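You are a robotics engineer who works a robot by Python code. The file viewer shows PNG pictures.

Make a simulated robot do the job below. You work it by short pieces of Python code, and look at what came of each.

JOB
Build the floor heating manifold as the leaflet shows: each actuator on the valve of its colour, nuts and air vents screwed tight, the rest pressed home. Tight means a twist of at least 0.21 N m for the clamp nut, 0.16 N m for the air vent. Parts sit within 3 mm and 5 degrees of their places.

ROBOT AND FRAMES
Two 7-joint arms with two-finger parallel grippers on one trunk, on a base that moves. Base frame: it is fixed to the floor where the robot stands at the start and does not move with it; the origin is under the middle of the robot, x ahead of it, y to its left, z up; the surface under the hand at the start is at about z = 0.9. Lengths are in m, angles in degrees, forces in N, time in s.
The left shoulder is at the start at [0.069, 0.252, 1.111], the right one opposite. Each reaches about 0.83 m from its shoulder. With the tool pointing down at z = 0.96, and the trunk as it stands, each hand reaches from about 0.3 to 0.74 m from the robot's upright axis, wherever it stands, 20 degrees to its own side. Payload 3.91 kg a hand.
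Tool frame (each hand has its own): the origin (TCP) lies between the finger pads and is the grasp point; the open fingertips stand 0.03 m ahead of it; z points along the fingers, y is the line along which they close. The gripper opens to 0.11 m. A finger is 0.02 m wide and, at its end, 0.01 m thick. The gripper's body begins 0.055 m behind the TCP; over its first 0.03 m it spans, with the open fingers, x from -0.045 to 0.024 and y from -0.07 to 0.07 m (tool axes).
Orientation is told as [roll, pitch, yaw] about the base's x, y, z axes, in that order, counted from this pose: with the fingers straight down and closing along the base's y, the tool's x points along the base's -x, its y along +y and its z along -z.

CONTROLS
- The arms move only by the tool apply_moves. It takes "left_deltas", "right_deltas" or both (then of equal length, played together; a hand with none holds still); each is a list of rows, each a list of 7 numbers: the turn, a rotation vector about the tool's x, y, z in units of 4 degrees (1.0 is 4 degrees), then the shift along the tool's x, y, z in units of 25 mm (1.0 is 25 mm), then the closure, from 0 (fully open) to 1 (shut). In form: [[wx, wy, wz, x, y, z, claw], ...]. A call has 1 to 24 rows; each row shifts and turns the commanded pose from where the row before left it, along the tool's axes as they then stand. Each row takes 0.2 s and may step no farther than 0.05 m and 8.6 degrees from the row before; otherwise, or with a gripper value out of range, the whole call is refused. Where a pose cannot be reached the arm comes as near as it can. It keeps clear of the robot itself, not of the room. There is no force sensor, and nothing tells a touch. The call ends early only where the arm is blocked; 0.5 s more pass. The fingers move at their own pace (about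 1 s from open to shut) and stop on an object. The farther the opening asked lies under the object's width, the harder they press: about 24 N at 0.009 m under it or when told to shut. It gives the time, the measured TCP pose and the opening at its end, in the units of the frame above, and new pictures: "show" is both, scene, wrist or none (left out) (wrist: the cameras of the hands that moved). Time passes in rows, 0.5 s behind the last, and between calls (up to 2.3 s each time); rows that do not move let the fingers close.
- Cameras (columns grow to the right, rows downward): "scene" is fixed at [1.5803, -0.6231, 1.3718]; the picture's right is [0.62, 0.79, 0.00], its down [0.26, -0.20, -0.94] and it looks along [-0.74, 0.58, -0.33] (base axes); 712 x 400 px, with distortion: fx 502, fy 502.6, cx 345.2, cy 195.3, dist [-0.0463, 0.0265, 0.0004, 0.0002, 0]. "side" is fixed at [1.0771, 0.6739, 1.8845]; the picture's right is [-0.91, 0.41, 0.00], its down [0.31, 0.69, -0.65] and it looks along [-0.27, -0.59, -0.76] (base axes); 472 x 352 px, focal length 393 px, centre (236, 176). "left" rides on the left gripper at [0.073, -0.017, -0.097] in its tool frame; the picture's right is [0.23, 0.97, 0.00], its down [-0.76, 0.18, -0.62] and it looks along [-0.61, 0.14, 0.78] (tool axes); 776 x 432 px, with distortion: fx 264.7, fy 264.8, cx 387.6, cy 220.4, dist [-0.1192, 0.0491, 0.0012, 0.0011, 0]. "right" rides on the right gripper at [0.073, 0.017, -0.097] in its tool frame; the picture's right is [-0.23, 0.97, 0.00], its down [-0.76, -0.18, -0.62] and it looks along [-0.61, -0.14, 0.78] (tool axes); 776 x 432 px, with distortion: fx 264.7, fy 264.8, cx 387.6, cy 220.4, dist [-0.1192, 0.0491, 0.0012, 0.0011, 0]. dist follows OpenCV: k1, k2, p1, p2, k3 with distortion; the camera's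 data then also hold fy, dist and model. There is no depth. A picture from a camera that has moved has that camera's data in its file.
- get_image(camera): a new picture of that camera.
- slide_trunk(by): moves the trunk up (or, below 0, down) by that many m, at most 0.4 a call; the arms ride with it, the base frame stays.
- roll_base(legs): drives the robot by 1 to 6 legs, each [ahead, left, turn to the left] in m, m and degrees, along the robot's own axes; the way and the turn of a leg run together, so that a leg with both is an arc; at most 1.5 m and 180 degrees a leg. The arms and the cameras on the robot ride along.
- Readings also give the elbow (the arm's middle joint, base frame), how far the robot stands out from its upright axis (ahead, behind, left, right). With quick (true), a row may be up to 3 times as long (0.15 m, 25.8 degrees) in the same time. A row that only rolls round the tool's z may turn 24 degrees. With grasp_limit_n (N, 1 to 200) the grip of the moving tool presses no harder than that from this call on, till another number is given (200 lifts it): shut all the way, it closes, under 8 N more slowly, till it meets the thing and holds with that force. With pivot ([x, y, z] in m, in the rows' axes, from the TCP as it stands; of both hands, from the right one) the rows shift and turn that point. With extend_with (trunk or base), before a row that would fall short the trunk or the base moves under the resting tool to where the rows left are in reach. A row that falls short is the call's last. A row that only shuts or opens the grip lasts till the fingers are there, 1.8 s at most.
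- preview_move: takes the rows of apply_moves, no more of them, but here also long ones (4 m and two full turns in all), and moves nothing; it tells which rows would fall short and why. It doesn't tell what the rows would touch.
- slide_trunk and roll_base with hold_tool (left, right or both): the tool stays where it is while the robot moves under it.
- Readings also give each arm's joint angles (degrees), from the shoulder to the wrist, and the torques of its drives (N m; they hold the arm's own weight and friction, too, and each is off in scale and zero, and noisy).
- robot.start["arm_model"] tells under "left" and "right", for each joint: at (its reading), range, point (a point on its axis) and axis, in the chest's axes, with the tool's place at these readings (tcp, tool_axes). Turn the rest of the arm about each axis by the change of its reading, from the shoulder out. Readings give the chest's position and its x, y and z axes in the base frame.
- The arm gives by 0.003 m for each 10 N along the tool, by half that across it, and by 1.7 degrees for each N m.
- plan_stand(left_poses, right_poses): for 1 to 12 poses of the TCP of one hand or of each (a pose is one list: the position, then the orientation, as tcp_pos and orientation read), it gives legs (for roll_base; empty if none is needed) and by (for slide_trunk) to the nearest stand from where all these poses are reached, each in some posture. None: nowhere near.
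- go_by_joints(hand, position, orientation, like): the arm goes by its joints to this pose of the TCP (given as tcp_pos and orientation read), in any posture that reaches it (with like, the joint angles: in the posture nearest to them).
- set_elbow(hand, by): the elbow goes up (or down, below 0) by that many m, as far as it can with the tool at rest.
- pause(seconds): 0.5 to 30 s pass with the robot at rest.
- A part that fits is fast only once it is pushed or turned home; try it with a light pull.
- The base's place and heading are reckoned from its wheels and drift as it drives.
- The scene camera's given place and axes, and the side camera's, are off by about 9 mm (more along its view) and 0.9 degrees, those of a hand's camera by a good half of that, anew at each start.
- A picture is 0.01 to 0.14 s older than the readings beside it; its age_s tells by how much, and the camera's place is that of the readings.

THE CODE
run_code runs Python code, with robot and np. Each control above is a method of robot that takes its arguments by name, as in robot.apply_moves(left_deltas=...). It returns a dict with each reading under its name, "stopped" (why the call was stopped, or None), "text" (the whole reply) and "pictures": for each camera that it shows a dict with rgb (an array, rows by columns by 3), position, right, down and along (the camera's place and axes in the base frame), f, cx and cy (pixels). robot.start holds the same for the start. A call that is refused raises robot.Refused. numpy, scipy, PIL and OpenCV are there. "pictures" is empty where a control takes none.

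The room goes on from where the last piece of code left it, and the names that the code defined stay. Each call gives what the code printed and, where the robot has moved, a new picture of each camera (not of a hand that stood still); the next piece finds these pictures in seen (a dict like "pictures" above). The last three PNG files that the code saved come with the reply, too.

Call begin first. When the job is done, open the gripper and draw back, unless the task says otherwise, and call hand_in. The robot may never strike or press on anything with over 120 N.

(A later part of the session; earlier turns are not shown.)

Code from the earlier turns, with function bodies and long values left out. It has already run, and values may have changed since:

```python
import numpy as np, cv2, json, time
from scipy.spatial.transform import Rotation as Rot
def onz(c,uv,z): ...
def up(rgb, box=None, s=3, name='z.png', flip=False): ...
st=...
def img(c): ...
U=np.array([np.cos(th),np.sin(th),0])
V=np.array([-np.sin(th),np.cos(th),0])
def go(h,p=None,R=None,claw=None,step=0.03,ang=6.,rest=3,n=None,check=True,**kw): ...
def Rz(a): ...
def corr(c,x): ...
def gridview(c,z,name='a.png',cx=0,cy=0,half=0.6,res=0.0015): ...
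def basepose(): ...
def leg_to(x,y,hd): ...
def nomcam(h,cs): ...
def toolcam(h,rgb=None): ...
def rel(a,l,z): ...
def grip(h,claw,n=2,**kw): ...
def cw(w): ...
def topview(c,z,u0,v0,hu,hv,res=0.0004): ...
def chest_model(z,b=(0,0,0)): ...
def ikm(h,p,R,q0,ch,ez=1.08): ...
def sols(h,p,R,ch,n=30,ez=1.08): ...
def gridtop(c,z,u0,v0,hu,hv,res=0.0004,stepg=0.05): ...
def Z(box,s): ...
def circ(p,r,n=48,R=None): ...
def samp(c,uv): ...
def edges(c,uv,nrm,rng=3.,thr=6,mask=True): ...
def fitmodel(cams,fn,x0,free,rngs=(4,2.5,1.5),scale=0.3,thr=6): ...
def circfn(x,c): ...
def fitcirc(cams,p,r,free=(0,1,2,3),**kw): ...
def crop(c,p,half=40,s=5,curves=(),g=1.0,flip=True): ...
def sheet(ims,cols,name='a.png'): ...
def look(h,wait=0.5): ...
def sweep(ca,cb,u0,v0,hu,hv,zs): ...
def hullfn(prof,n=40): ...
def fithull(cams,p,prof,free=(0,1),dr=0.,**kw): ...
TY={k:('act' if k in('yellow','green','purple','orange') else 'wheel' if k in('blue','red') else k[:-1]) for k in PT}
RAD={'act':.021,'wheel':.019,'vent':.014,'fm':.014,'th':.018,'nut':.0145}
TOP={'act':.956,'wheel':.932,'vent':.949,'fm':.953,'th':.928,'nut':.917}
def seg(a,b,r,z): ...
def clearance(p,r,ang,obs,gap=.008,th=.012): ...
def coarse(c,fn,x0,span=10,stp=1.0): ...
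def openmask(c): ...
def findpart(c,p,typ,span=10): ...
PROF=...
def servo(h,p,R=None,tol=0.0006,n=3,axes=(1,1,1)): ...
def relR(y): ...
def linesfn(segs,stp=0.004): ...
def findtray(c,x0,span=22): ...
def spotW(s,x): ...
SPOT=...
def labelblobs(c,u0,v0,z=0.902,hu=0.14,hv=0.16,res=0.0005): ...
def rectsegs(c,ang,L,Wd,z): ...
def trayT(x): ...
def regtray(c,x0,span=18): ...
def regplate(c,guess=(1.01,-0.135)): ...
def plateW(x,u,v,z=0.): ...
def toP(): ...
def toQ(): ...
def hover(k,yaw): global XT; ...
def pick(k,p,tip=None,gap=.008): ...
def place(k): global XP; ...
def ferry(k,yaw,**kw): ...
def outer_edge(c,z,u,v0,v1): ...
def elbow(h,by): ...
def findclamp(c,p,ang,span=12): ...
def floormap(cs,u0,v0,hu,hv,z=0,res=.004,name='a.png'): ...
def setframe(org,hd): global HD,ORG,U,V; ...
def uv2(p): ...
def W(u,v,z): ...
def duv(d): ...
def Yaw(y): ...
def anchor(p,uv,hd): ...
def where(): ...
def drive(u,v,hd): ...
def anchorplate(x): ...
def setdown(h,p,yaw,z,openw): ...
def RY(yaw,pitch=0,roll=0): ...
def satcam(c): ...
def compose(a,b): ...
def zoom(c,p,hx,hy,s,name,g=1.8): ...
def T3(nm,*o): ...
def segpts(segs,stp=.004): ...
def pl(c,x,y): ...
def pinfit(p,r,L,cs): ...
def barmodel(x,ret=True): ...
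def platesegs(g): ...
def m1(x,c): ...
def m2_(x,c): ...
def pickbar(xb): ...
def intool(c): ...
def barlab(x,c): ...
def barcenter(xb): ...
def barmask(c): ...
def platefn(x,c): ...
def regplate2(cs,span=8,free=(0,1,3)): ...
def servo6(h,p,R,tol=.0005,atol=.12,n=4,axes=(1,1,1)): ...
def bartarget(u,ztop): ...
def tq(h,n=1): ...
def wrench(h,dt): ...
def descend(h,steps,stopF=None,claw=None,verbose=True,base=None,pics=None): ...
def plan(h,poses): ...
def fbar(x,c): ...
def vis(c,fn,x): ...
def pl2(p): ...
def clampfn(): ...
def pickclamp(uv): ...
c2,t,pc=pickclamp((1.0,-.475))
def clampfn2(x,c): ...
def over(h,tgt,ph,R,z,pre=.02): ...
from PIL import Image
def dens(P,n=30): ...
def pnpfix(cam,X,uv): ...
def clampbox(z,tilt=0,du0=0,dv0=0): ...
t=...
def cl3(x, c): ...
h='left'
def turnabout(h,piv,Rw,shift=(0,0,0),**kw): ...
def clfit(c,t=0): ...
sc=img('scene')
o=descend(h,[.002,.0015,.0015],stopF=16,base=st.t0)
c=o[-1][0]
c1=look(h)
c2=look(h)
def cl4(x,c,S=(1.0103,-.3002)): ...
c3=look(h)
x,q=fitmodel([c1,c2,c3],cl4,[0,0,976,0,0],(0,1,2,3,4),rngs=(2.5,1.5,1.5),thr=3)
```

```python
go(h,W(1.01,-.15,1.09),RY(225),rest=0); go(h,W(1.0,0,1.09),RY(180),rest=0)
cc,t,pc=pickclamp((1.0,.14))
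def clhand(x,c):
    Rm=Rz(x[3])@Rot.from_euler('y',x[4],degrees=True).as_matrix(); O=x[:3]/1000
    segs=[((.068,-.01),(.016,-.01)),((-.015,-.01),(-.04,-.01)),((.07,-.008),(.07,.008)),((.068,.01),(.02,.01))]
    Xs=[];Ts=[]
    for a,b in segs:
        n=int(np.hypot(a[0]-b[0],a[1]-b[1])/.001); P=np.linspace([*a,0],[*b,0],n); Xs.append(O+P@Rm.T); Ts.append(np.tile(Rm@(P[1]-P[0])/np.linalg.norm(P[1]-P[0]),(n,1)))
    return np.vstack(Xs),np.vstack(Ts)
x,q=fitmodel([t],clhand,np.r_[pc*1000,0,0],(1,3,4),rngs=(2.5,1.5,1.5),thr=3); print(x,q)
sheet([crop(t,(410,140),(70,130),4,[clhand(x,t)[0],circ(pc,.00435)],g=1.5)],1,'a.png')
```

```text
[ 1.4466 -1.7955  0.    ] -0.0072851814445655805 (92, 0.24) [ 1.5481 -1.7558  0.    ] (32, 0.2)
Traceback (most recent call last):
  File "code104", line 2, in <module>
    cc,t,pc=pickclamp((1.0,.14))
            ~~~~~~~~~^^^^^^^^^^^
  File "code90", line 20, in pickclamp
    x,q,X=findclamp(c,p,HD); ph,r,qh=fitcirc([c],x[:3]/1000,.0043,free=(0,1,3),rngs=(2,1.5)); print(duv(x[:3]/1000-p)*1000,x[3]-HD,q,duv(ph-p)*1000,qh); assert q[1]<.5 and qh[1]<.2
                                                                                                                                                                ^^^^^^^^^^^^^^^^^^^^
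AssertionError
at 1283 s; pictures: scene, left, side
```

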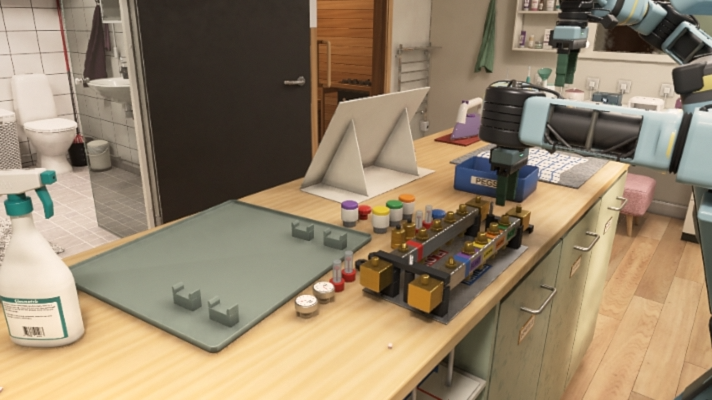

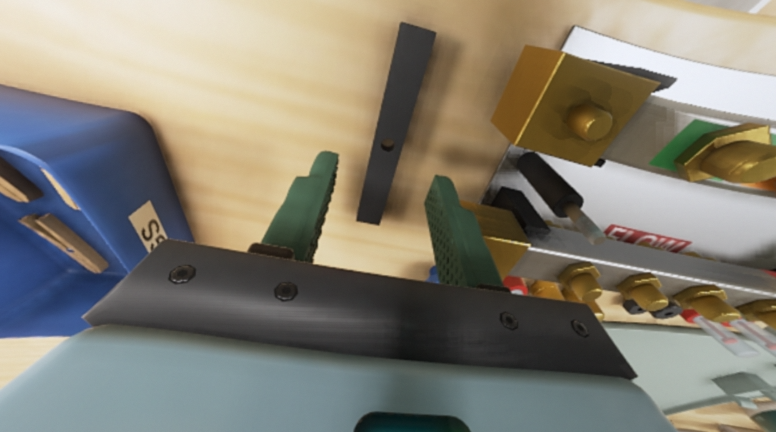

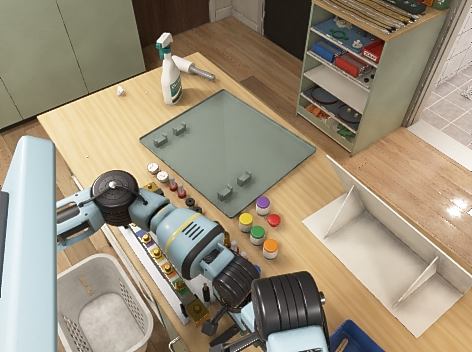

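```python
ph=W(1.0+.0015,.14-.0018,.915)
R=RY(180); go(h,[ph[0],ph[1],.96],R,claw=cw(.034)); go(h,[ph[0],ph[1],.9355],step=.012); print(servo6(h,[ph[0],ph[1],.9355],R,tol=.0008,atol=.4,n=3)[1:])
w=grip(h,1.0); c1=look(h); go(h,st.cmd[h][0]+[0,0,.02],step=.01,rest=0); go(h,[ph[0],ph[1],1.07]); c2=look(h); print(w,c1['tcp'][0][2])
zt=(c1['tcp'][0][2]-.915); t=intool(c2); t['mask'][:]=255
pc,r,q=fitcirc([t],[0,0,zt],.00435,free=(0,1),rngs=(3,2,1.5)); print('in hand',pc*1000,q)
def clhand(x,c):
    Rm=Rz(x[3])@Rot.from_euler('y',x[4],degrees=True).as_matrix(); O=x[:3]/1000
    segs=[((.068,-.01),(.02,-.01)),((-.015,.01),(-.04,.01)),((.07,-.008),(.07,.008)),((.068,.01),(.016,.01))]
    Xs=[];Ts=[]
    for a,b in segs:
        n=int(np.hypot(a[0]-b[0],a[1]-b[1])/.001); P=np.linspace([*a,0],[*b,0],n); Xs.append(O+P@Rm.T); Ts.append(np.tile(Rm@(P[1]-P[0])/np.linalg.norm(P[1]-P[0]),(n,1)))
    return np.vstack(Xs),np.vstack(Ts)
x,q=fitmodel([t],clhand,np.r_[pc*1000,0,0],(1,3,4),rngs=(2.5,1.5,1.5),thr=3); print(x,q)
sheet([crop(t,(410,140),(70,130),4,[clhand(x,t)[0],circ(pc,.00435)],g=1.5)],1,'a.png')
```

```text
(array([-0.54,  0.02, -0.45]), array([ 0.08,  0.04, -0.08]))
0.019 0.9361630981580786
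in hand [-0.611  -0.709  21.1631] (36, 0.45)
[-0.611  -0.4594 21.1631 -0.2514  2.031 ] (141, 0.09)
at 1292 s; pictures: scene, left, side, a.png
```

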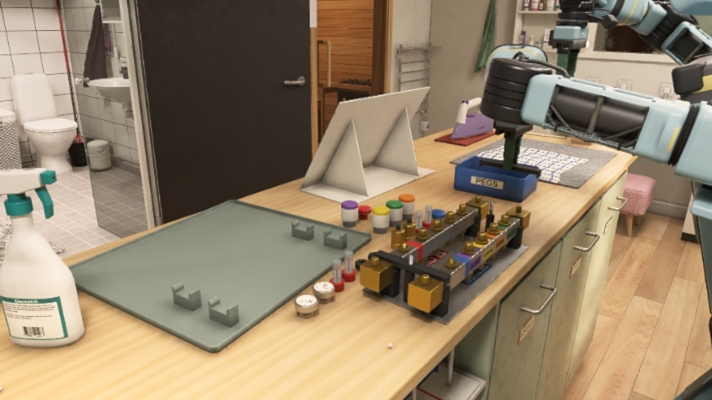

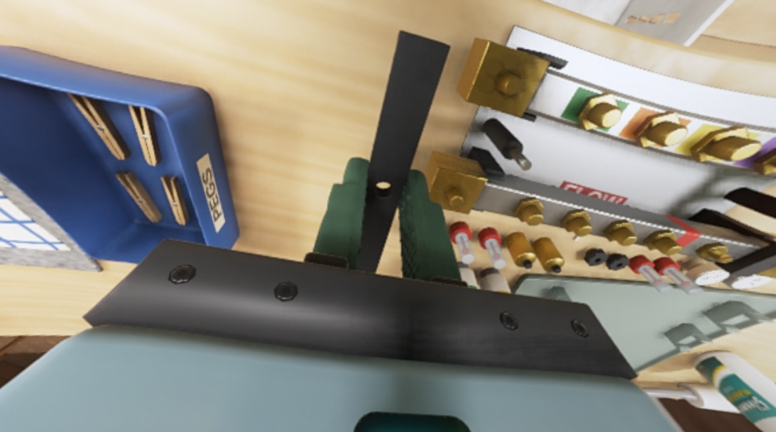

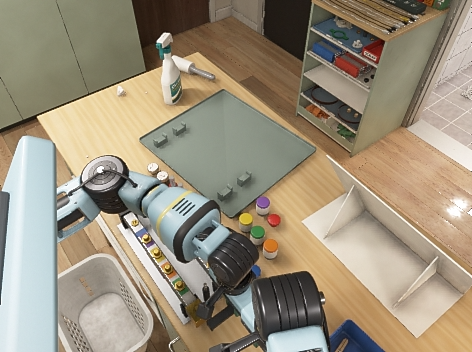

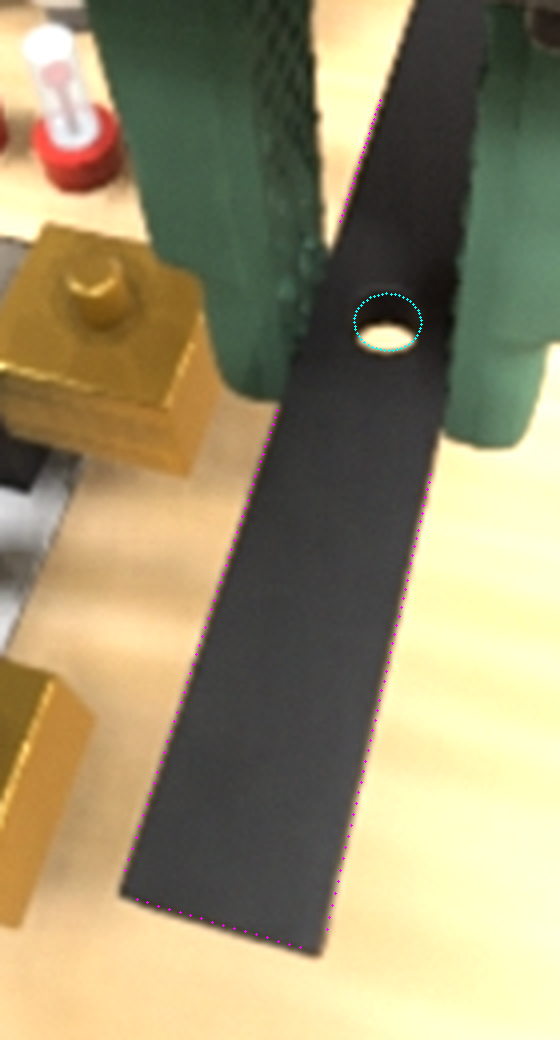

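```python
SL=(1.0105,.0298)
go(h,W(SL[0],SL[1],1.06),RY(180))
c=over(h,W(*SL,.99),(-.0006,-.0005,.03),RY(179.9),1.025)
c['mask']=np.full((432,776),255,np.uint8)
ps,r,q=fitcirc([c],W(*SL,.99),.004,free=(0,1),rngs=(2,1.5)); print(uv2(ps),q)
pins=[fitcirc([c],W(u,.064,.985),.0042,free=(0,1),rngs=(3,2,1.5)) for u in (1.0582,.9618)]; print([(uv2(p[0]),p[2]) for p in pins])
blk=[dens([W(u-.02,.041,.9705),W(u+.02,.041,.9705)]) for u in (1.0582,.9618)]
sheet([crop(c,(380,140),(130,130),4,[circ(W(*SL,.99),.004),np.vstack(blk),np.vstack([circ(p[0],.0042) for p in pins])],g=1.5)],1,'a.png')
```

```text
over: err [1.59 0.75 0.  ] rot [-0.31  0.01  0.34] iters 4 [113.1, 21.9, -95.0, 98.9, 94.2, -85.9, 75.4]
[1.0105 0.0298] (0, 9)
[(array([1.0586, 0.0639]), (43, 0.35)), (array([0.9633, 0.0656]), (38, 0.34))]
at 1301 s; pictures: scene, left, side, a.png
```

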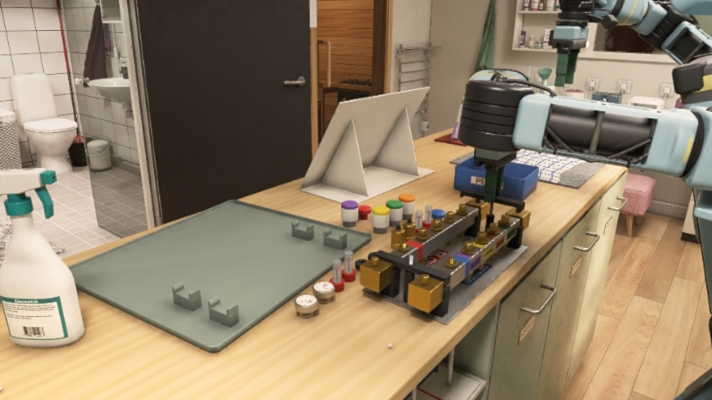

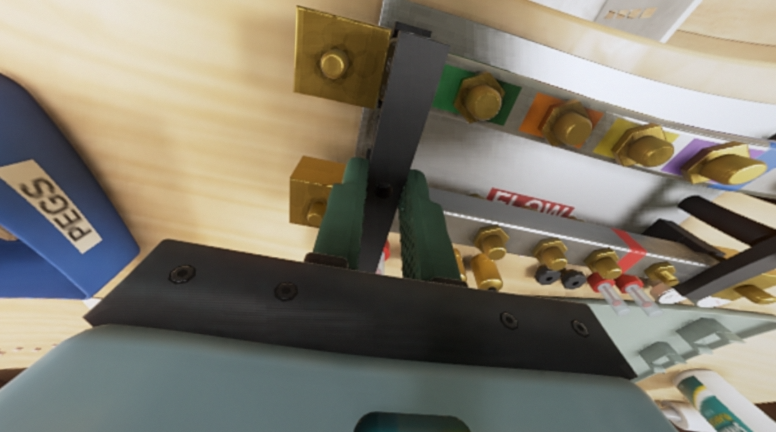

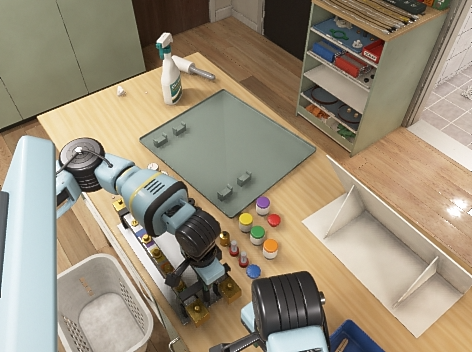

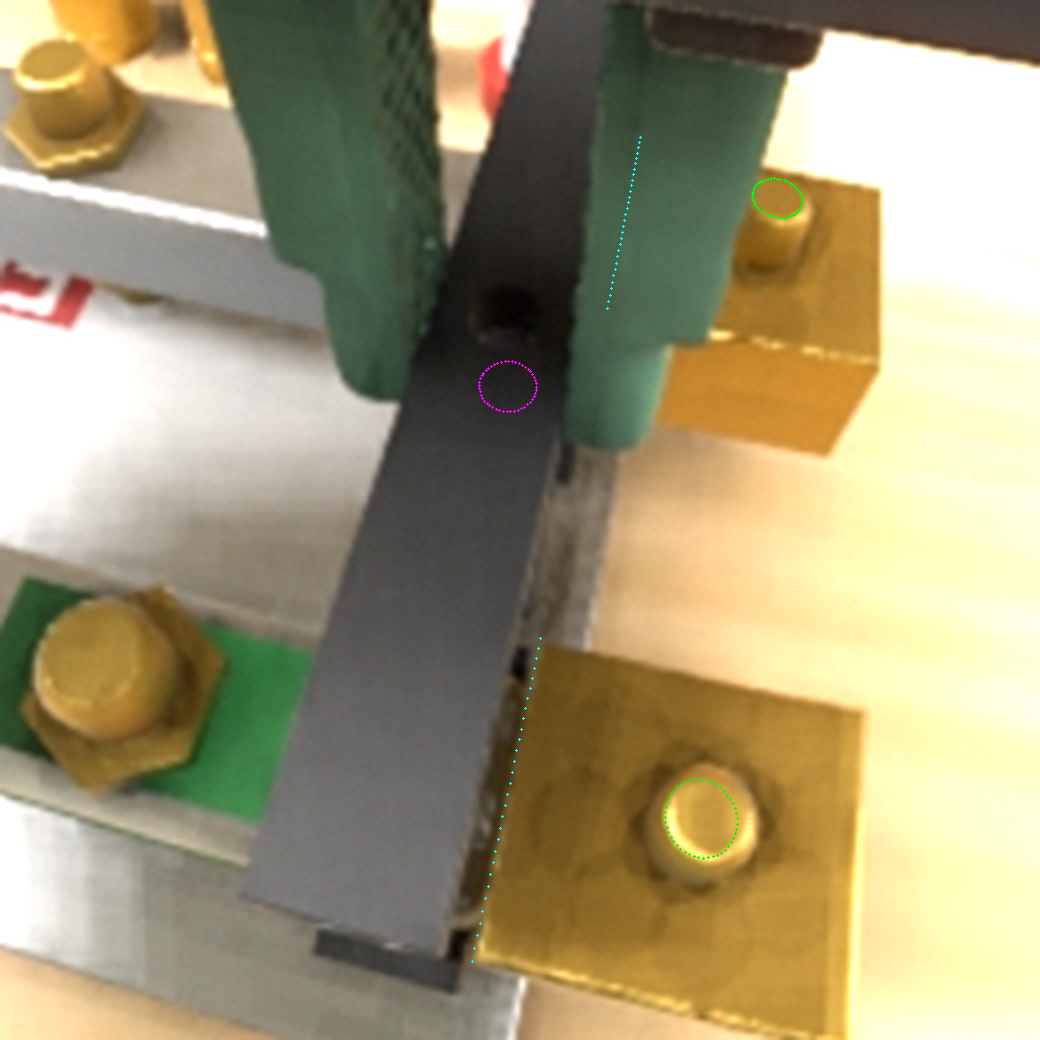

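```python
def stat(h,tag=''):
    c=look(h); print(tag,'cmd',np.round(duv(st.cmd[h][0]-W(*SL,1))*1000,2),'act',np.round(duv(c['tcp'][0]-W(*SL,1))*1000,2),'rot',np.round(duv(np.degrees(Rot.from_matrix(c['tcp'][1]@st.cmd[h][1].T).as_rotvec())),2),'tip',np.round(duv(c['tcp'][0]+c['tcp'][1]@[-.0006,-.0005,.03]-W(*SL,1))*1000,2),c['q']); return c
stat(h); stat(h)
for i in range(6):
    go(h,st.cmd[h][0]+.0004*U+.0002*V*(i<3),check=False,rest=0); c=stat(h,i)
    e=duv(c['tcp'][0]+c['tcp'][1]@[-.0006,-.0005,.03]-W(*SL,1))
    if e[0]>-.0003: break
```

```text
cmd [-0.86 -0.45 24.16] act [-1.27 -1.43 25.78] rot [ 0.29  0.17 -0.11] tip [-1.83 -0.77 -4.21] [113.2, 21.9, -95.0, 98.9, 94.2, -85.9, 75.4]
 cmd [-0.86 -0.45 24.16] act [-1.22 -1.45 25.63] rot [ 0.29  0.14 -0.12] tip [-1.76 -0.79 -4.37] [113.1, 21.9, -95.0, 98.9, 94.2, -85.9, 75.4]
0 cmd [-0.46 -0.25 24.16] act [-0.72 -1.67 24.39] rot [ 0.27  0.12 -0.12] tip [-1.26 -1.02 -5.61] [113.0, 21.9, -95.0, 98.9, 94.1, -85.9, 75.5]
1 cmd [-0.06 -0.05 24.16] act [ 0.35 -0.31 24.87] rot [ 0.32  0.1  -0.1 ] tip [-0.17  0.37 -5.13] [113.1, 21.8, -94.9, 99.0, 94.2, -85.9, 75.6]
at 1304 s; pictures: scene, side
```

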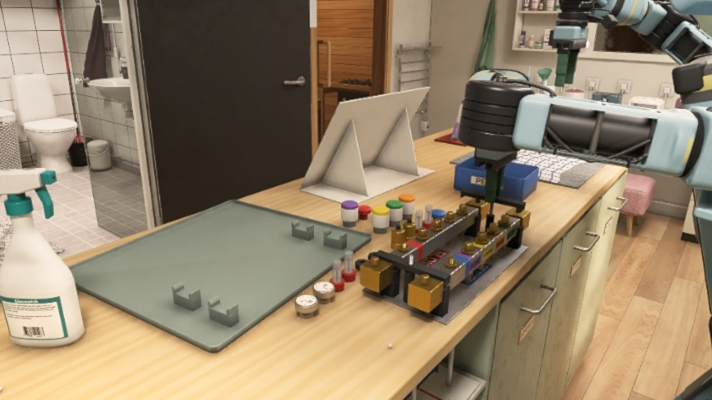

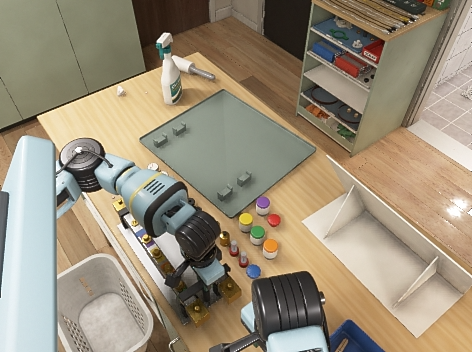

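```python
go(h,st.cmd[h][0]+.0002*U,check=False,rest=0)
o=descend(h,[.002,.002,.002,.002,.003,.003,.003,.003,.002,.002,.002,.002],stopF=5); c=o[-1][0]
print(duv(np.degrees(Rot.from_matrix(c['tcp'][1]@RY(180).T).as_rotvec())))
sheet([crop(c,(380,140),(130,130),3,[],g=1.5)],1,'a.png')
```

```text
cmd 1022.2 z 1023.0 uv [  1.2 162.6] defl [0. 0. 0.] F [0. 0. 0.] t7 -0.21 w 0.019
cmd 1020.2 z 1020.7 uv [  1.3 163.6] defl [ 0.1  1.  -0.3] F [ 0.5 -0.1  0.2] t7 -0.12 w 0.019
cmd 1018.2 z 1019.1 uv [  2.1 163.3] defl [0.9 0.6 0.1] F [0.1 2.2 0.7] t7 -0.18 w 0.019
cmd 1016.2 z 1017.2 uv [  1.1 163.5] defl [-0.2  0.8  0.2] F [ 0.2 -0.1 -0.1] t7 -0.19 w 0.019
cmd 1013.2 z 1013.5 uv [  0.8 163.7] defl [-0.4  1.1 -0.5] F [ 0.6  0.1 -0.8] t7 -0.24 w 0.019
cmd 1010.2 z 1009.0 uv [  1.  163.5] defl [-0.2  0.9 -2. ] F [-0.   0.3 -1.4] t7 -0.18 w 0.019
cmd 1007.2 z 1007.0 uv [  1.4 163.5] defl [ 0.2  0.8 -1. ] F [ 0.3  0.4 -0.2] t7 -0.14 w 0.019
cmd 1004.2 z 1003.4 uv [  1.5 163.2] defl [ 0.3  0.5 -1.6] F [-0.1 -0.1  0.3] t7 -0.13 w 0.019
cmd 1002.2 z 1002.5 uv [  1.7 163.6] defl [ 0.5  1.  -0.6] F [ 0.3  0.4 -0.4] t7 -0.21 w 0.019
cmd 1000.2 z 999.8 uv [  0.6 163.3] defl [-0.6  0.7 -1.2] F [-0.   0.2 -1. ] t7 -0.17 w 0.019
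cmd 998.2 z 998.1 uv [  1.5 164.3] defl [ 0.3  1.7 -0.9] F [ 0.2  0.2 -1.1] t7 -0.19 w 0.019
cmd 996.2 z 997.5 uv [  1.  164.6] defl [-0.2  2.   0.5] F [0.3 0.1 0. ] t7 -0.21 w 0.019
[ 0.2914 -0.0621 -0.4153]
at 1317 s; pictures: scene, left, side, a.png
```

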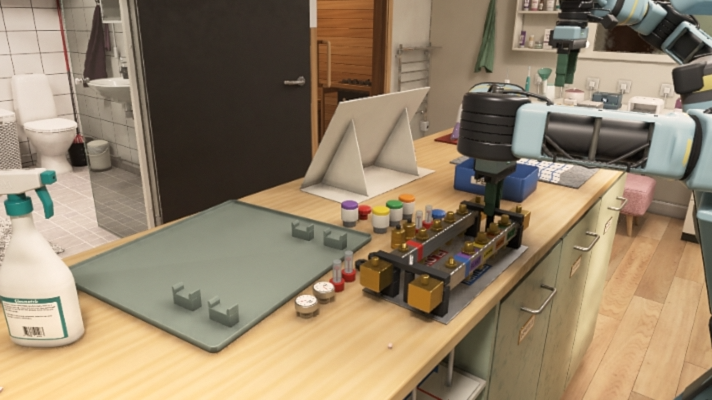

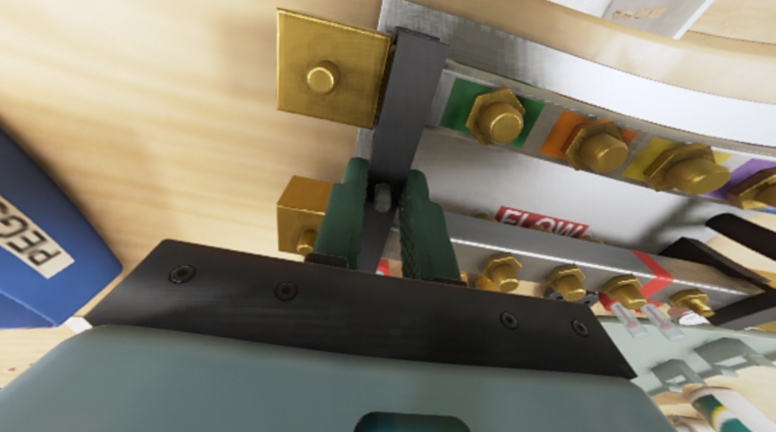

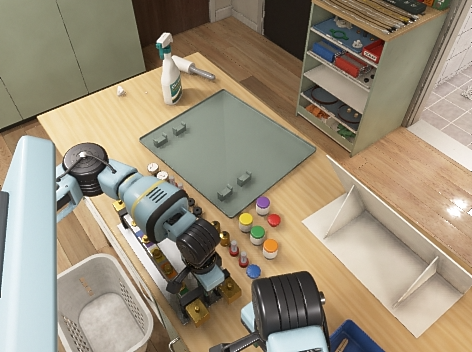

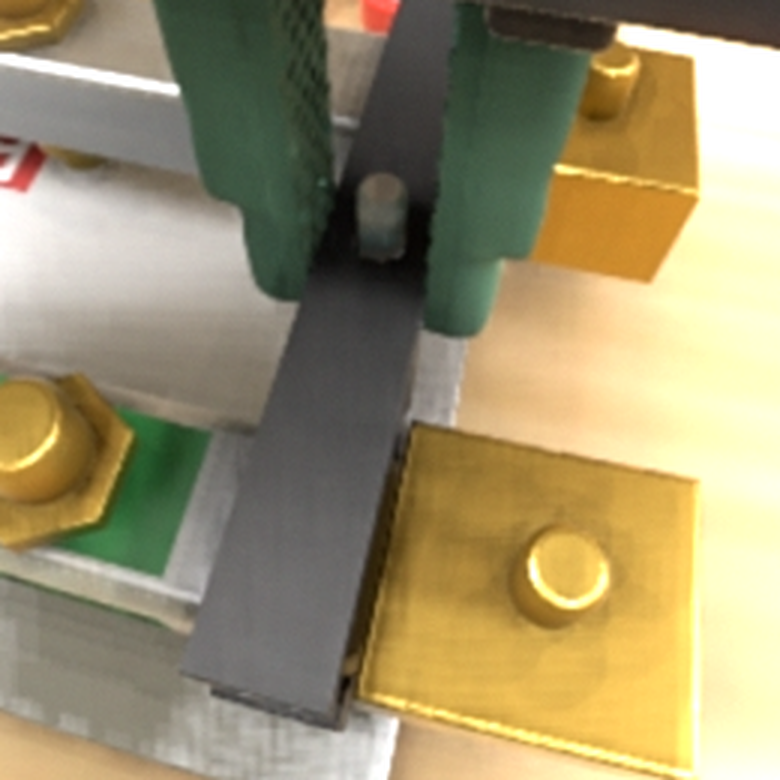

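```python
o=descend(h,[.0015]*5,stopF=14,base=st.t0)
go(h,st.cmd[h][0]+[0,0,.005],check=False,rest=0)
grip(h,cw(.034)); go(h,st.cmd[h][0]+[0,0,.04],step=.01,check=False,rest=0)
go(h,W(*SL,1.04),RY(180),claw=cw(.09)); c1=look(h)
go(h,W(.96,0,1.05),RY(180)); c2=look(h)
go(h,W(1.01,-.03,1.06),RY(135),rest=0); go(h,W(1.01,-.04,1.04),RY(90)); c3=look(h)
for k in (c1,c2,c3): openmask(k)
f4=lambda x,c:cl4(x,c,SL)
x,q=fitmodel([c1,c2,c3],f4,[0,0,975,0,0],(0,1,2,3,4),rngs=(2.5,1.5,1.5),thr=3); print(x,q)
sheet([crop(k,(390,150),(130,140),3,[f4(x,k)[0]],g=1.3) for k in (c1,c3)],2,'a.png')
```

```text
cmd 994.7 z 996.9 uv [  1.1 163.5] defl [-0.1  0.8  1.4] F [0.1 0.7 0.6] t7 -0.17 w 0.019
cmd 993.2 z 995.8 uv [  1.4 163.5] defl [0.2 0.8 1.8] F [-0.9  1.4  3.8] t7 -0.05 w 0.019
cmd 991.7 z 995.8 uv [  1.5 163.4] defl [0.3 0.8 3.3] F [-1.2  1.1  8. ] t7 -0.20 w 0.019
cmd 990.2 z 995.8 uv [  1.5 163.4] defl [0.3 0.8 4.7] F [-1.1  1.2  9.6] t7 -0.27 w 0.019
cmd 988.7 z 995.9 uv [  1.2 163.3] defl [-0.   0.7  6.4] F [ 0.1 -0.1 14. ] t7 -0.04 w 0.019
[  0.2186  -0.7778 974.0253  -0.3277   0.1098] (380, 0.19)
at 1332 s; pictures: scene, left, side, a.png
```

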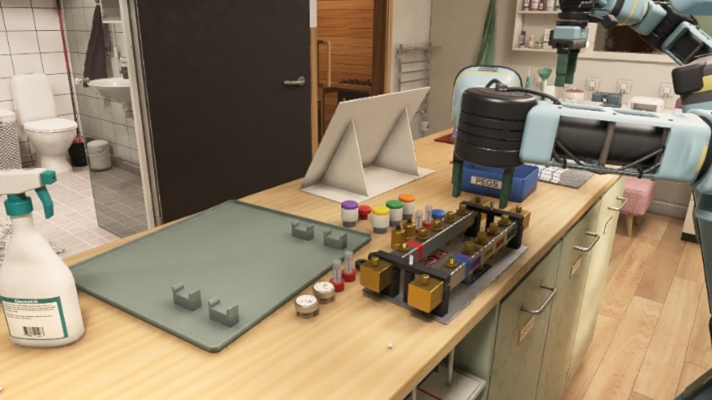

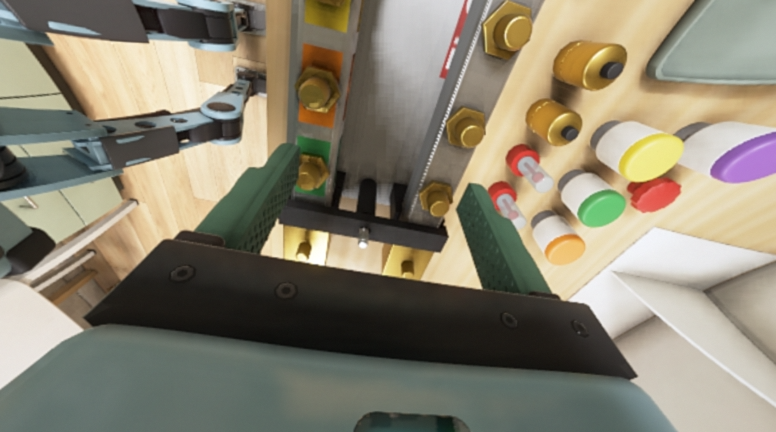

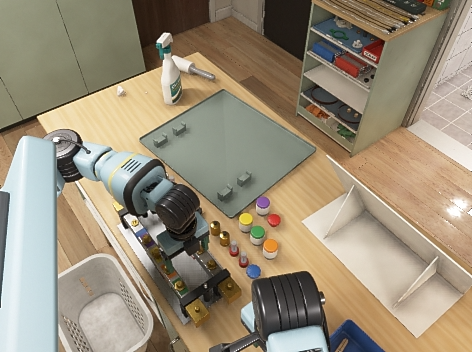

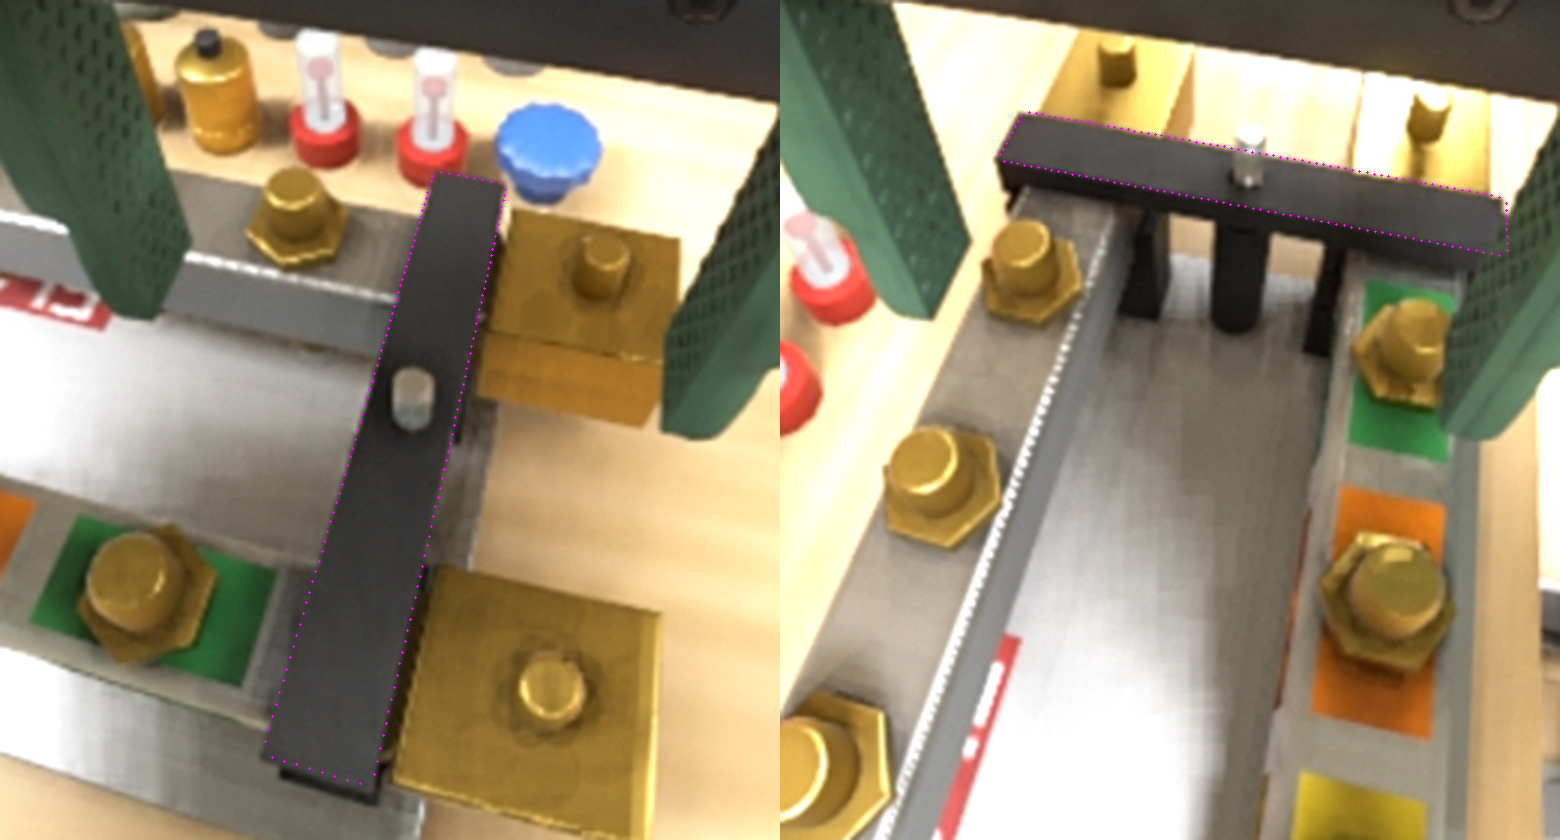

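```python
go(h,W(.98,-.10,1.08),RY(150),rest=0); go(h,W(.90,-.2,1.08),RY(270),claw=cw(.06),rest=0)
go(h,W(.876,-.213,1.02),RY(270)); n1=look(h); print(n1['q'],uv2(st.r['left_elbow']),st.r['left_elbow'][2])
go(h,W(.876,-.213,.975),RY(270)); n2=look(h)
openmask(n1);openmask(n2)
for nm in('nut1','nut2'):
    pass
print(SPOT,TOP,PROF,RAD,TY)
d,s=coarse(n2,circfn,np.r_[W(.876,-.213,.914)*1000,4],6,.5); print(d,s)
p,r,q=fitcirc([n1,n2],W(.876,-.213,.914)+d,.004,rngs=(2,1.5)); print(duv(p-W(0,0,0)),r,q)
sheet([crop(k,p,60,6,[circ(p,r)],g=1.4) for k in (n1,n2)],2,'a.png')
```

```text
[113.0, 38.0, -98.0, 70.4, 95.1, -86.4, 121.3] [ 1.1541 -0.3461] 1.2271
{'vent1': (0.872, -0.125), 'vent2': (0.872, -0.082), 'fm1': (0.872, -0.039), 'fm2': (0.872, 0.004), 'blue': (0.872, 0.052), 'nut1': (0.876, -0.213), 'nut2': (0.878, -0.256), 'fm3': (0.88, -0.299), 'fm4': (0.885, -0.342), 'th1': (0.893, -0.39), 'th2': (0.9, -0.44), 'yellow': (0.797, -0.08), 'green': (0.797, -0.025), 'orange': (0.797, 0.03), 'purple': (0.72, -0.095), 'red': (0.72, -0.042)} {'act': 0.956, 'wheel': 0.932, 'vent': 0.952, 'fm': 0.953, 'th': 0.928, 'nut': 0.917} {'act': [(0, 17.5), (-2.5, 19.7), (-8, 19.7)], 'wheel': [(0, 14), (-3, 18.7), (-9, 18.7)], 'th': [(0, 17.4)], 'vent': [(-10.5, 14), (-38, 14), (-49, 12.5)], 'fm': [(-37, 13.7), (-50, 13.7)], 'nut': [(0, 4)], 'nutk': [(0, 13.7), (-7, 13.7)]} {'act': 0.02, 'wheel': 0.019, 'vent': 0.015, 'fm': 0.014, 'th': 0.018, 'nut': 0.0145} {'yellow': 'act', 'green': 'act', 'purple': 'act', 'orange': 'act', 'blue': 'wheel', 'red': 'wheel', 'vent1': 'vent', 'vent2': 'vent', 'fm1': 'fm', 'fm2': 'fm', 'fm3': 'fm', 'fm4': 'fm', 'th1': 'th', 'th2': 'th', 'nut1': 'nut', 'nut2': 'nut'}
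[ 0.001  -0.0015  0.    ] 7.745967388153076
[ 0.8767 -0.2117  0.9209] 0.003979303872145388 (96, 0.08)
at 1342 s; pictures: scene, left, side, a.png
```

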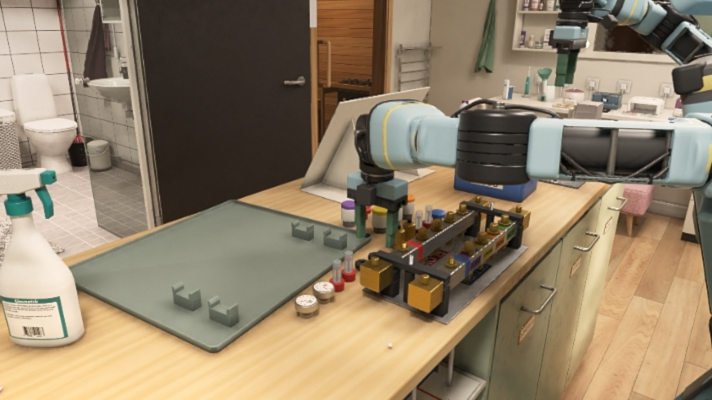

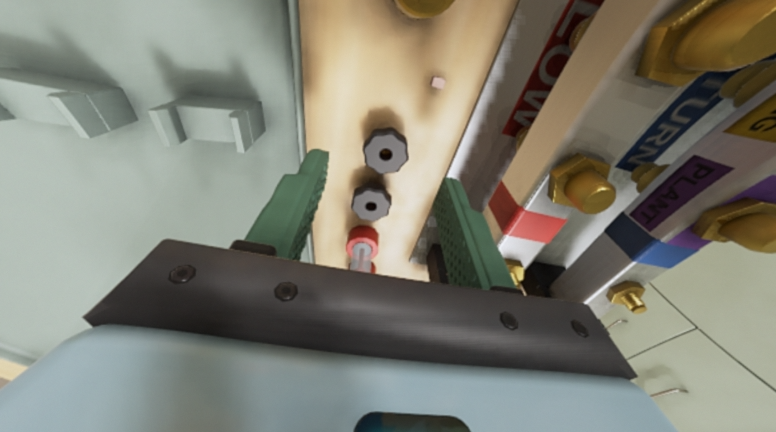

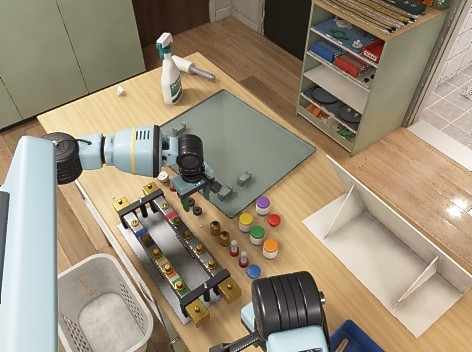

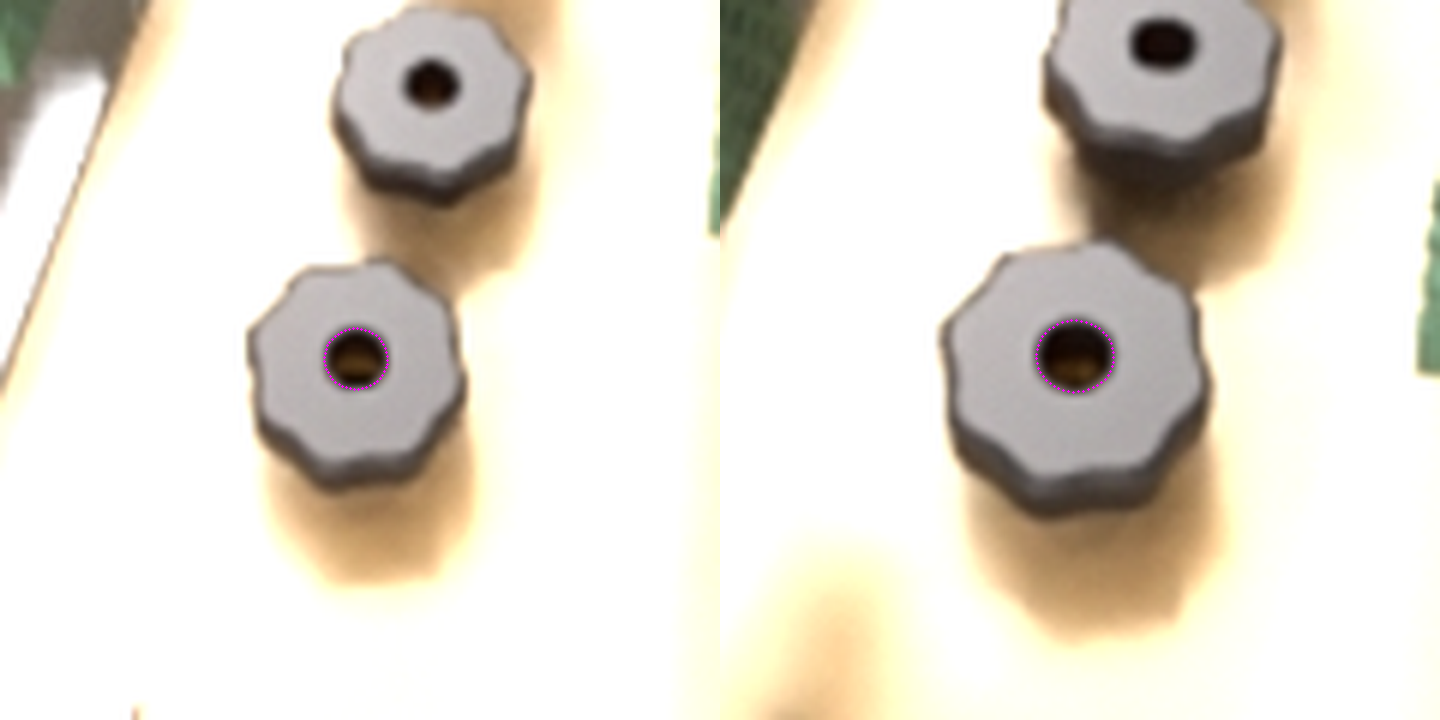

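```python
go(h,W(.86,-.14,1.0),RY(270)); n3=look(h)
go(h,W(.86,-.24,1.04),RY(200),rest=0); go(h,W(.86,-.25,1.0),RY(170)); n4=look(h)
for k in (n3,n4): openmask(k)
def lobefn(x,c,N=8):
    a=np.arange(96)*2*np.pi/96; f=lambda a:(x[3]+x[5]*np.cos(N*(a-np.radians(x[4]))))[:,None]*np.stack([np.cos(a),np.sin(a),0*a],1)/1000
    X=f(a);T=f(a+1e-3)-X; return X+x[:3]/1000,T/np.linalg.norm(T,axis=1)[:,None]
def lobephase(cams,p,r=13.5,N=8,amp=.7):
    best=None
    fn=lambda x,c:lobefn(x,c,N)
    for ph in np.arange(0,360/N,360/N/4):
        x,q=fitmodel(cams,fn,np.r_[p*1000,r,ph,amp],(3,4),rngs=(1.5,1.2))
        if best is None or q[1]<best[1][1]: best=(x,q)
    return best
NUT={}
ims=[]
for nm,g in(('nut1',(.8767,-.2117)),('nut2',(.878,-.255))):
    d,s=coarse(n2,circfn,np.r_[W(*g,.92)*1000,4],5,.5)
    p,r,q=fitcirc([n1,n2,n3,n4],W(*g,.92)+d,.004,rngs=(4,2,1.5)); x,q2=lobephase([n1,n2],p); print(nm,duv(p-W(0,0,0)),r,q,x[3:],(x[4]-HD)%45,q2); NUT[nm]=(p,(x[4]-HD)%45)
    ims+=[crop(k,p,40,5,[circ(p,r),lobefn(x,k)[0]],g=1.4) for k in (n1,n2,n3,n4)]
sheet(ims,4,'a.png')
```

```text
nut1 [ 0.8772 -0.2134  0.9167] 0.004047210520823997 (192, 0.26) [13.3872 12.9282  0.7   ] 39.009958397185194 (175, 0.54)
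nut2 [ 0.8762 -0.2552  0.917 ] 0.003866952694241535 (192, 0.23) [13.2055 40.7819  0.7   ] 21.86362552411046 (190, 0.33)
at 1349 s; pictures: scene, left, side, a.png
```

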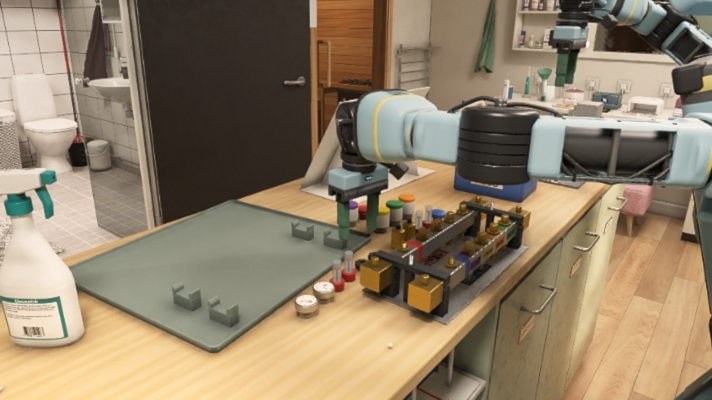

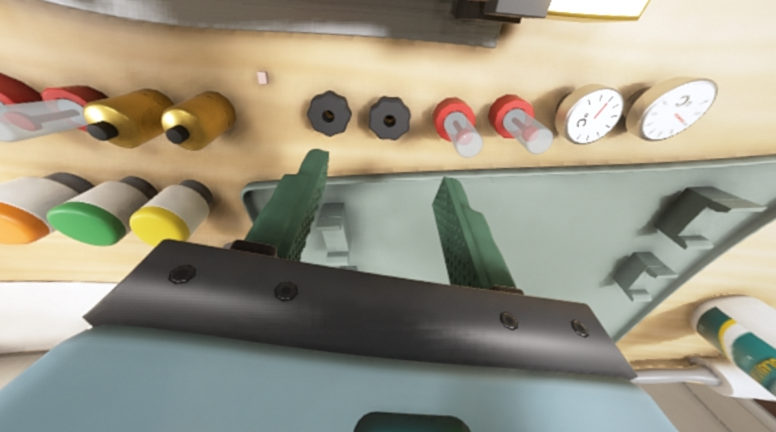

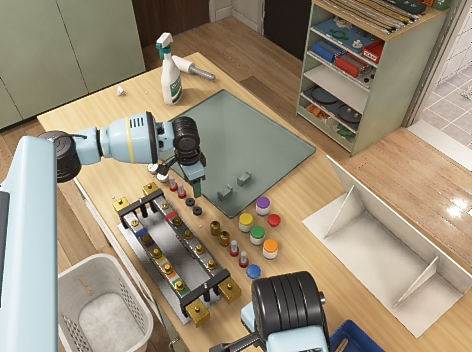

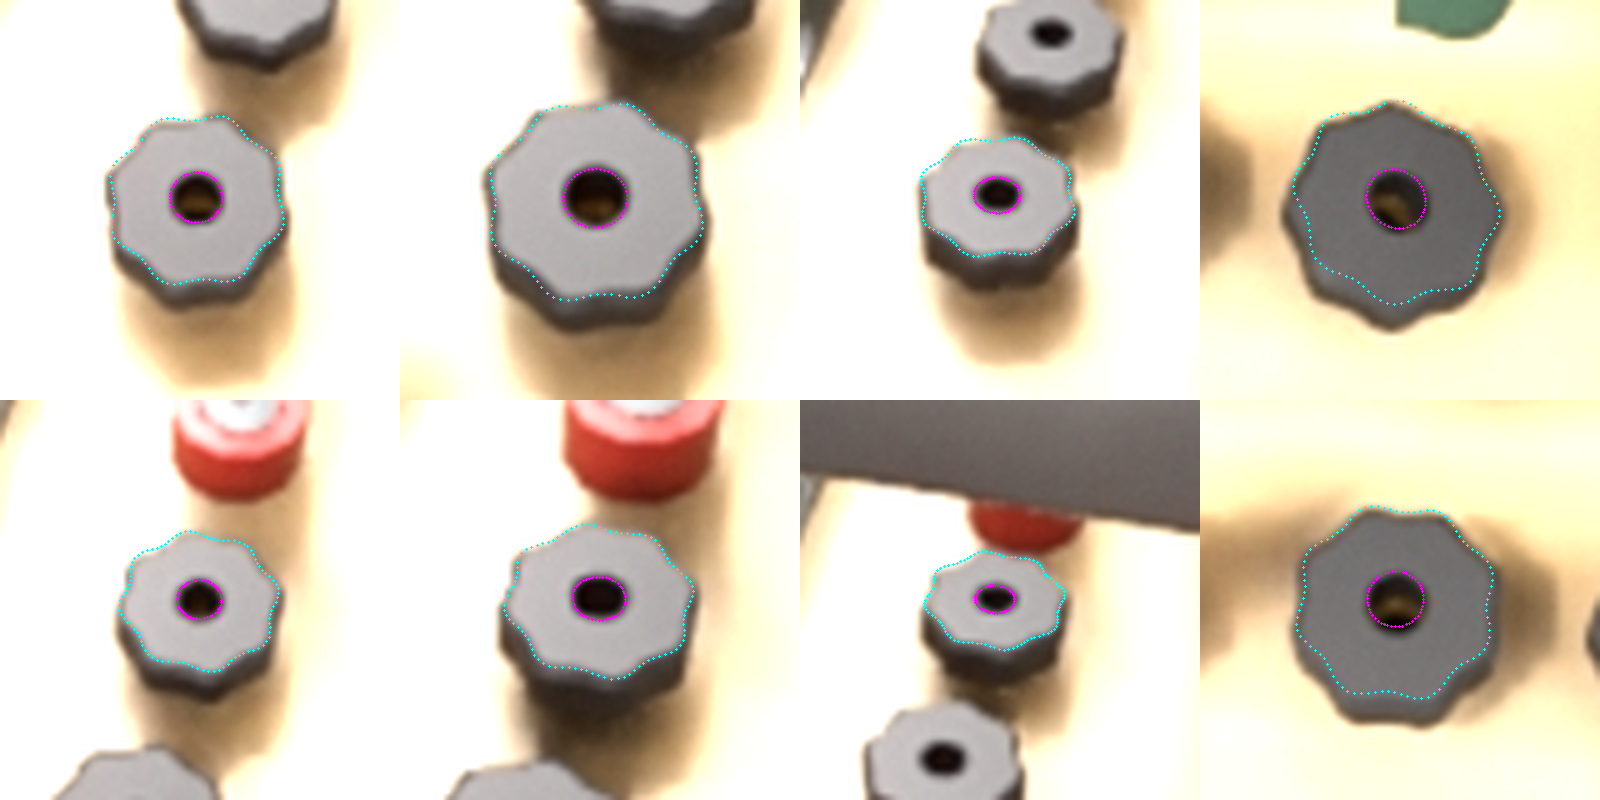

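```python
for px in[(299,100),(302,150),(306,200)]: print([np.round(uv2(onz(n2,px,z)),4) for z in(.9,.913)])
for px in[(330,176),(400,170),(560,162)]: print([np.round(uv2(onz(n4,px,z)),4) for z in(.9,.913)])
L=dens([W(.84,-.15,.913),W(.84,-.35,.913)],60);L2=dens([W(.85,-.15,.913),W(.85,-.35,.913)],60)
sheet([crop(n2,(330,150),(90,90),4,[L,L2]),crop(n4,(360,150),(90,90),4,[L,L2])],2,'a.png')
```

```text
[array([ 0.8171, -0.1972]), array([ 0.8204, -0.1932])]
[array([ 0.8211, -0.2312]), array([ 0.8241, -0.2246])]
[array([ 0.8264, -0.2738]), array([ 0.829, -0.264])]
[array([ 0.821 , -0.2085]), array([ 0.8285, -0.2112])]
[array([ 0.8304, -0.2676]), array([ 0.8373, -0.2664])]
[array([ 0.8493, -0.4032]), array([ 0.855 , -0.3931])]
at 1349 s; pictures: a.png
```

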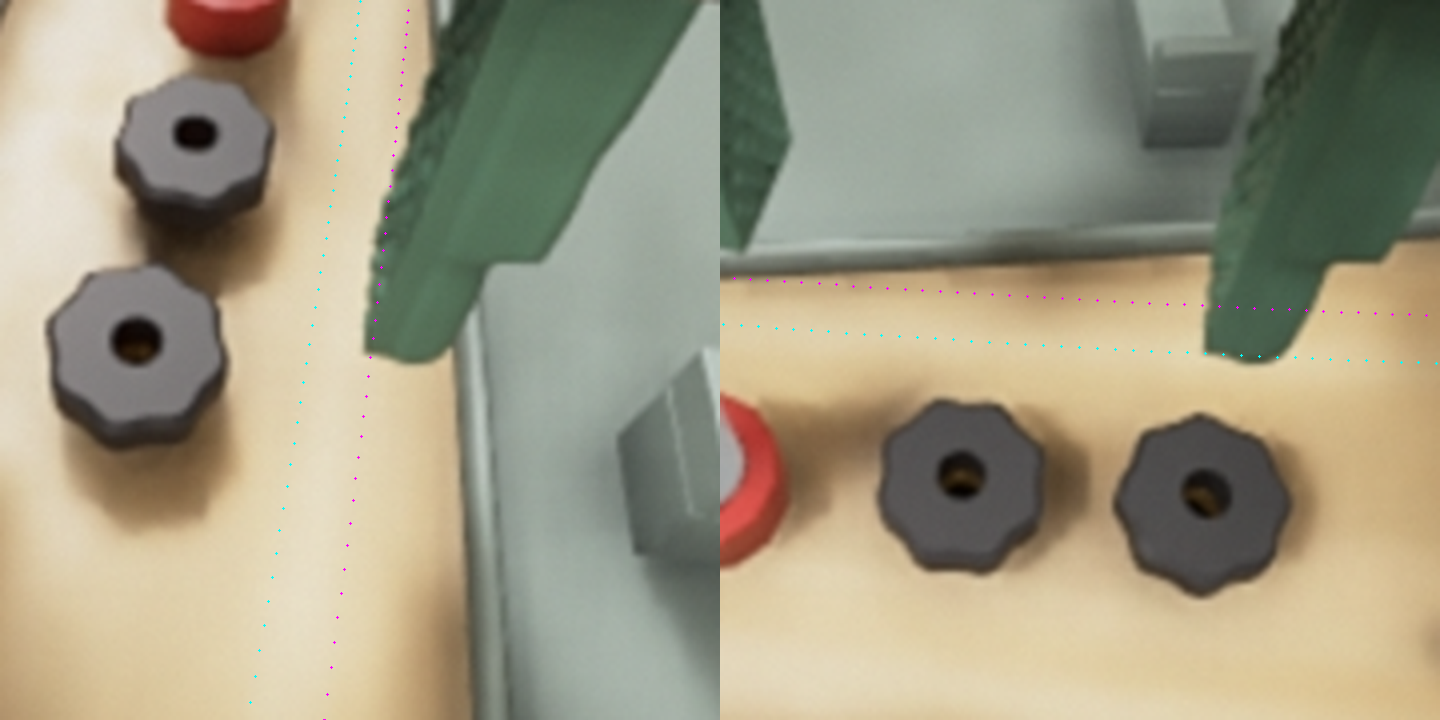

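```python
def picknut(p,yaw,F=14):
    go(h,[p[0],p[1],1.03],RY(yaw),claw=cw(.042),rest=0); go(h,[p[0],p[1],.965]); c=look(h); openmask(c)
    p2,r,q=fitcirc([c],p,.004,free=(0,1),rngs=(2.5,1.5)); print('recheck',duv(p2-p)*1000,q); p=(p+p2)/2
    go(h,[p[0],p[1],.9355],step=.01); c=look(h); print('at',duv(c['tcp'][0]-p)*1000,c['q'])
    w=grip(h,1.0,grasp_limit_n=F); c1=look(h); go(h,st.cmd[h][0]+[0,0,.02],step=.01,rest=0); go(h,[p[0],p[1],1.06]); c2=look(h); print(w,c2['w'],c1['tcp'][0][2])
    t=intool(c2); openmask(t) if 'hand' in t and 'w' in t else None
    t['mask'][:]=255
    pc,r,q=fitcirc([t],[0,0,c1['tcp'][0][2]-p[2]],.004,free=(0,1),rngs=(3,2,1.5)); print('in hand',pc*1000,q)
    return c2,t,pc
c2,t,pc=picknut(NUT['nut1'][0],286.5)
sheet([crop(t,(385,185),(50,45),8,[circ(pc,.004),circ(pc,.0141)],g=1.4)],1,'a.png')
```

```text
recheck [-0.9265  0.6885  0.    ] (48, 0.17)
at [ 1.1402  0.2442 19.6259] [105.7, 37.0, -100.4, 68.8, 92.3, -78.0, 137.7]
0.0279 0.0278 0.9363400088085022
in hand [ 0.0361 -0.3716 19.6121] (48, 0.24)
at 1362 s; pictures: scene, left, side, a.png
```

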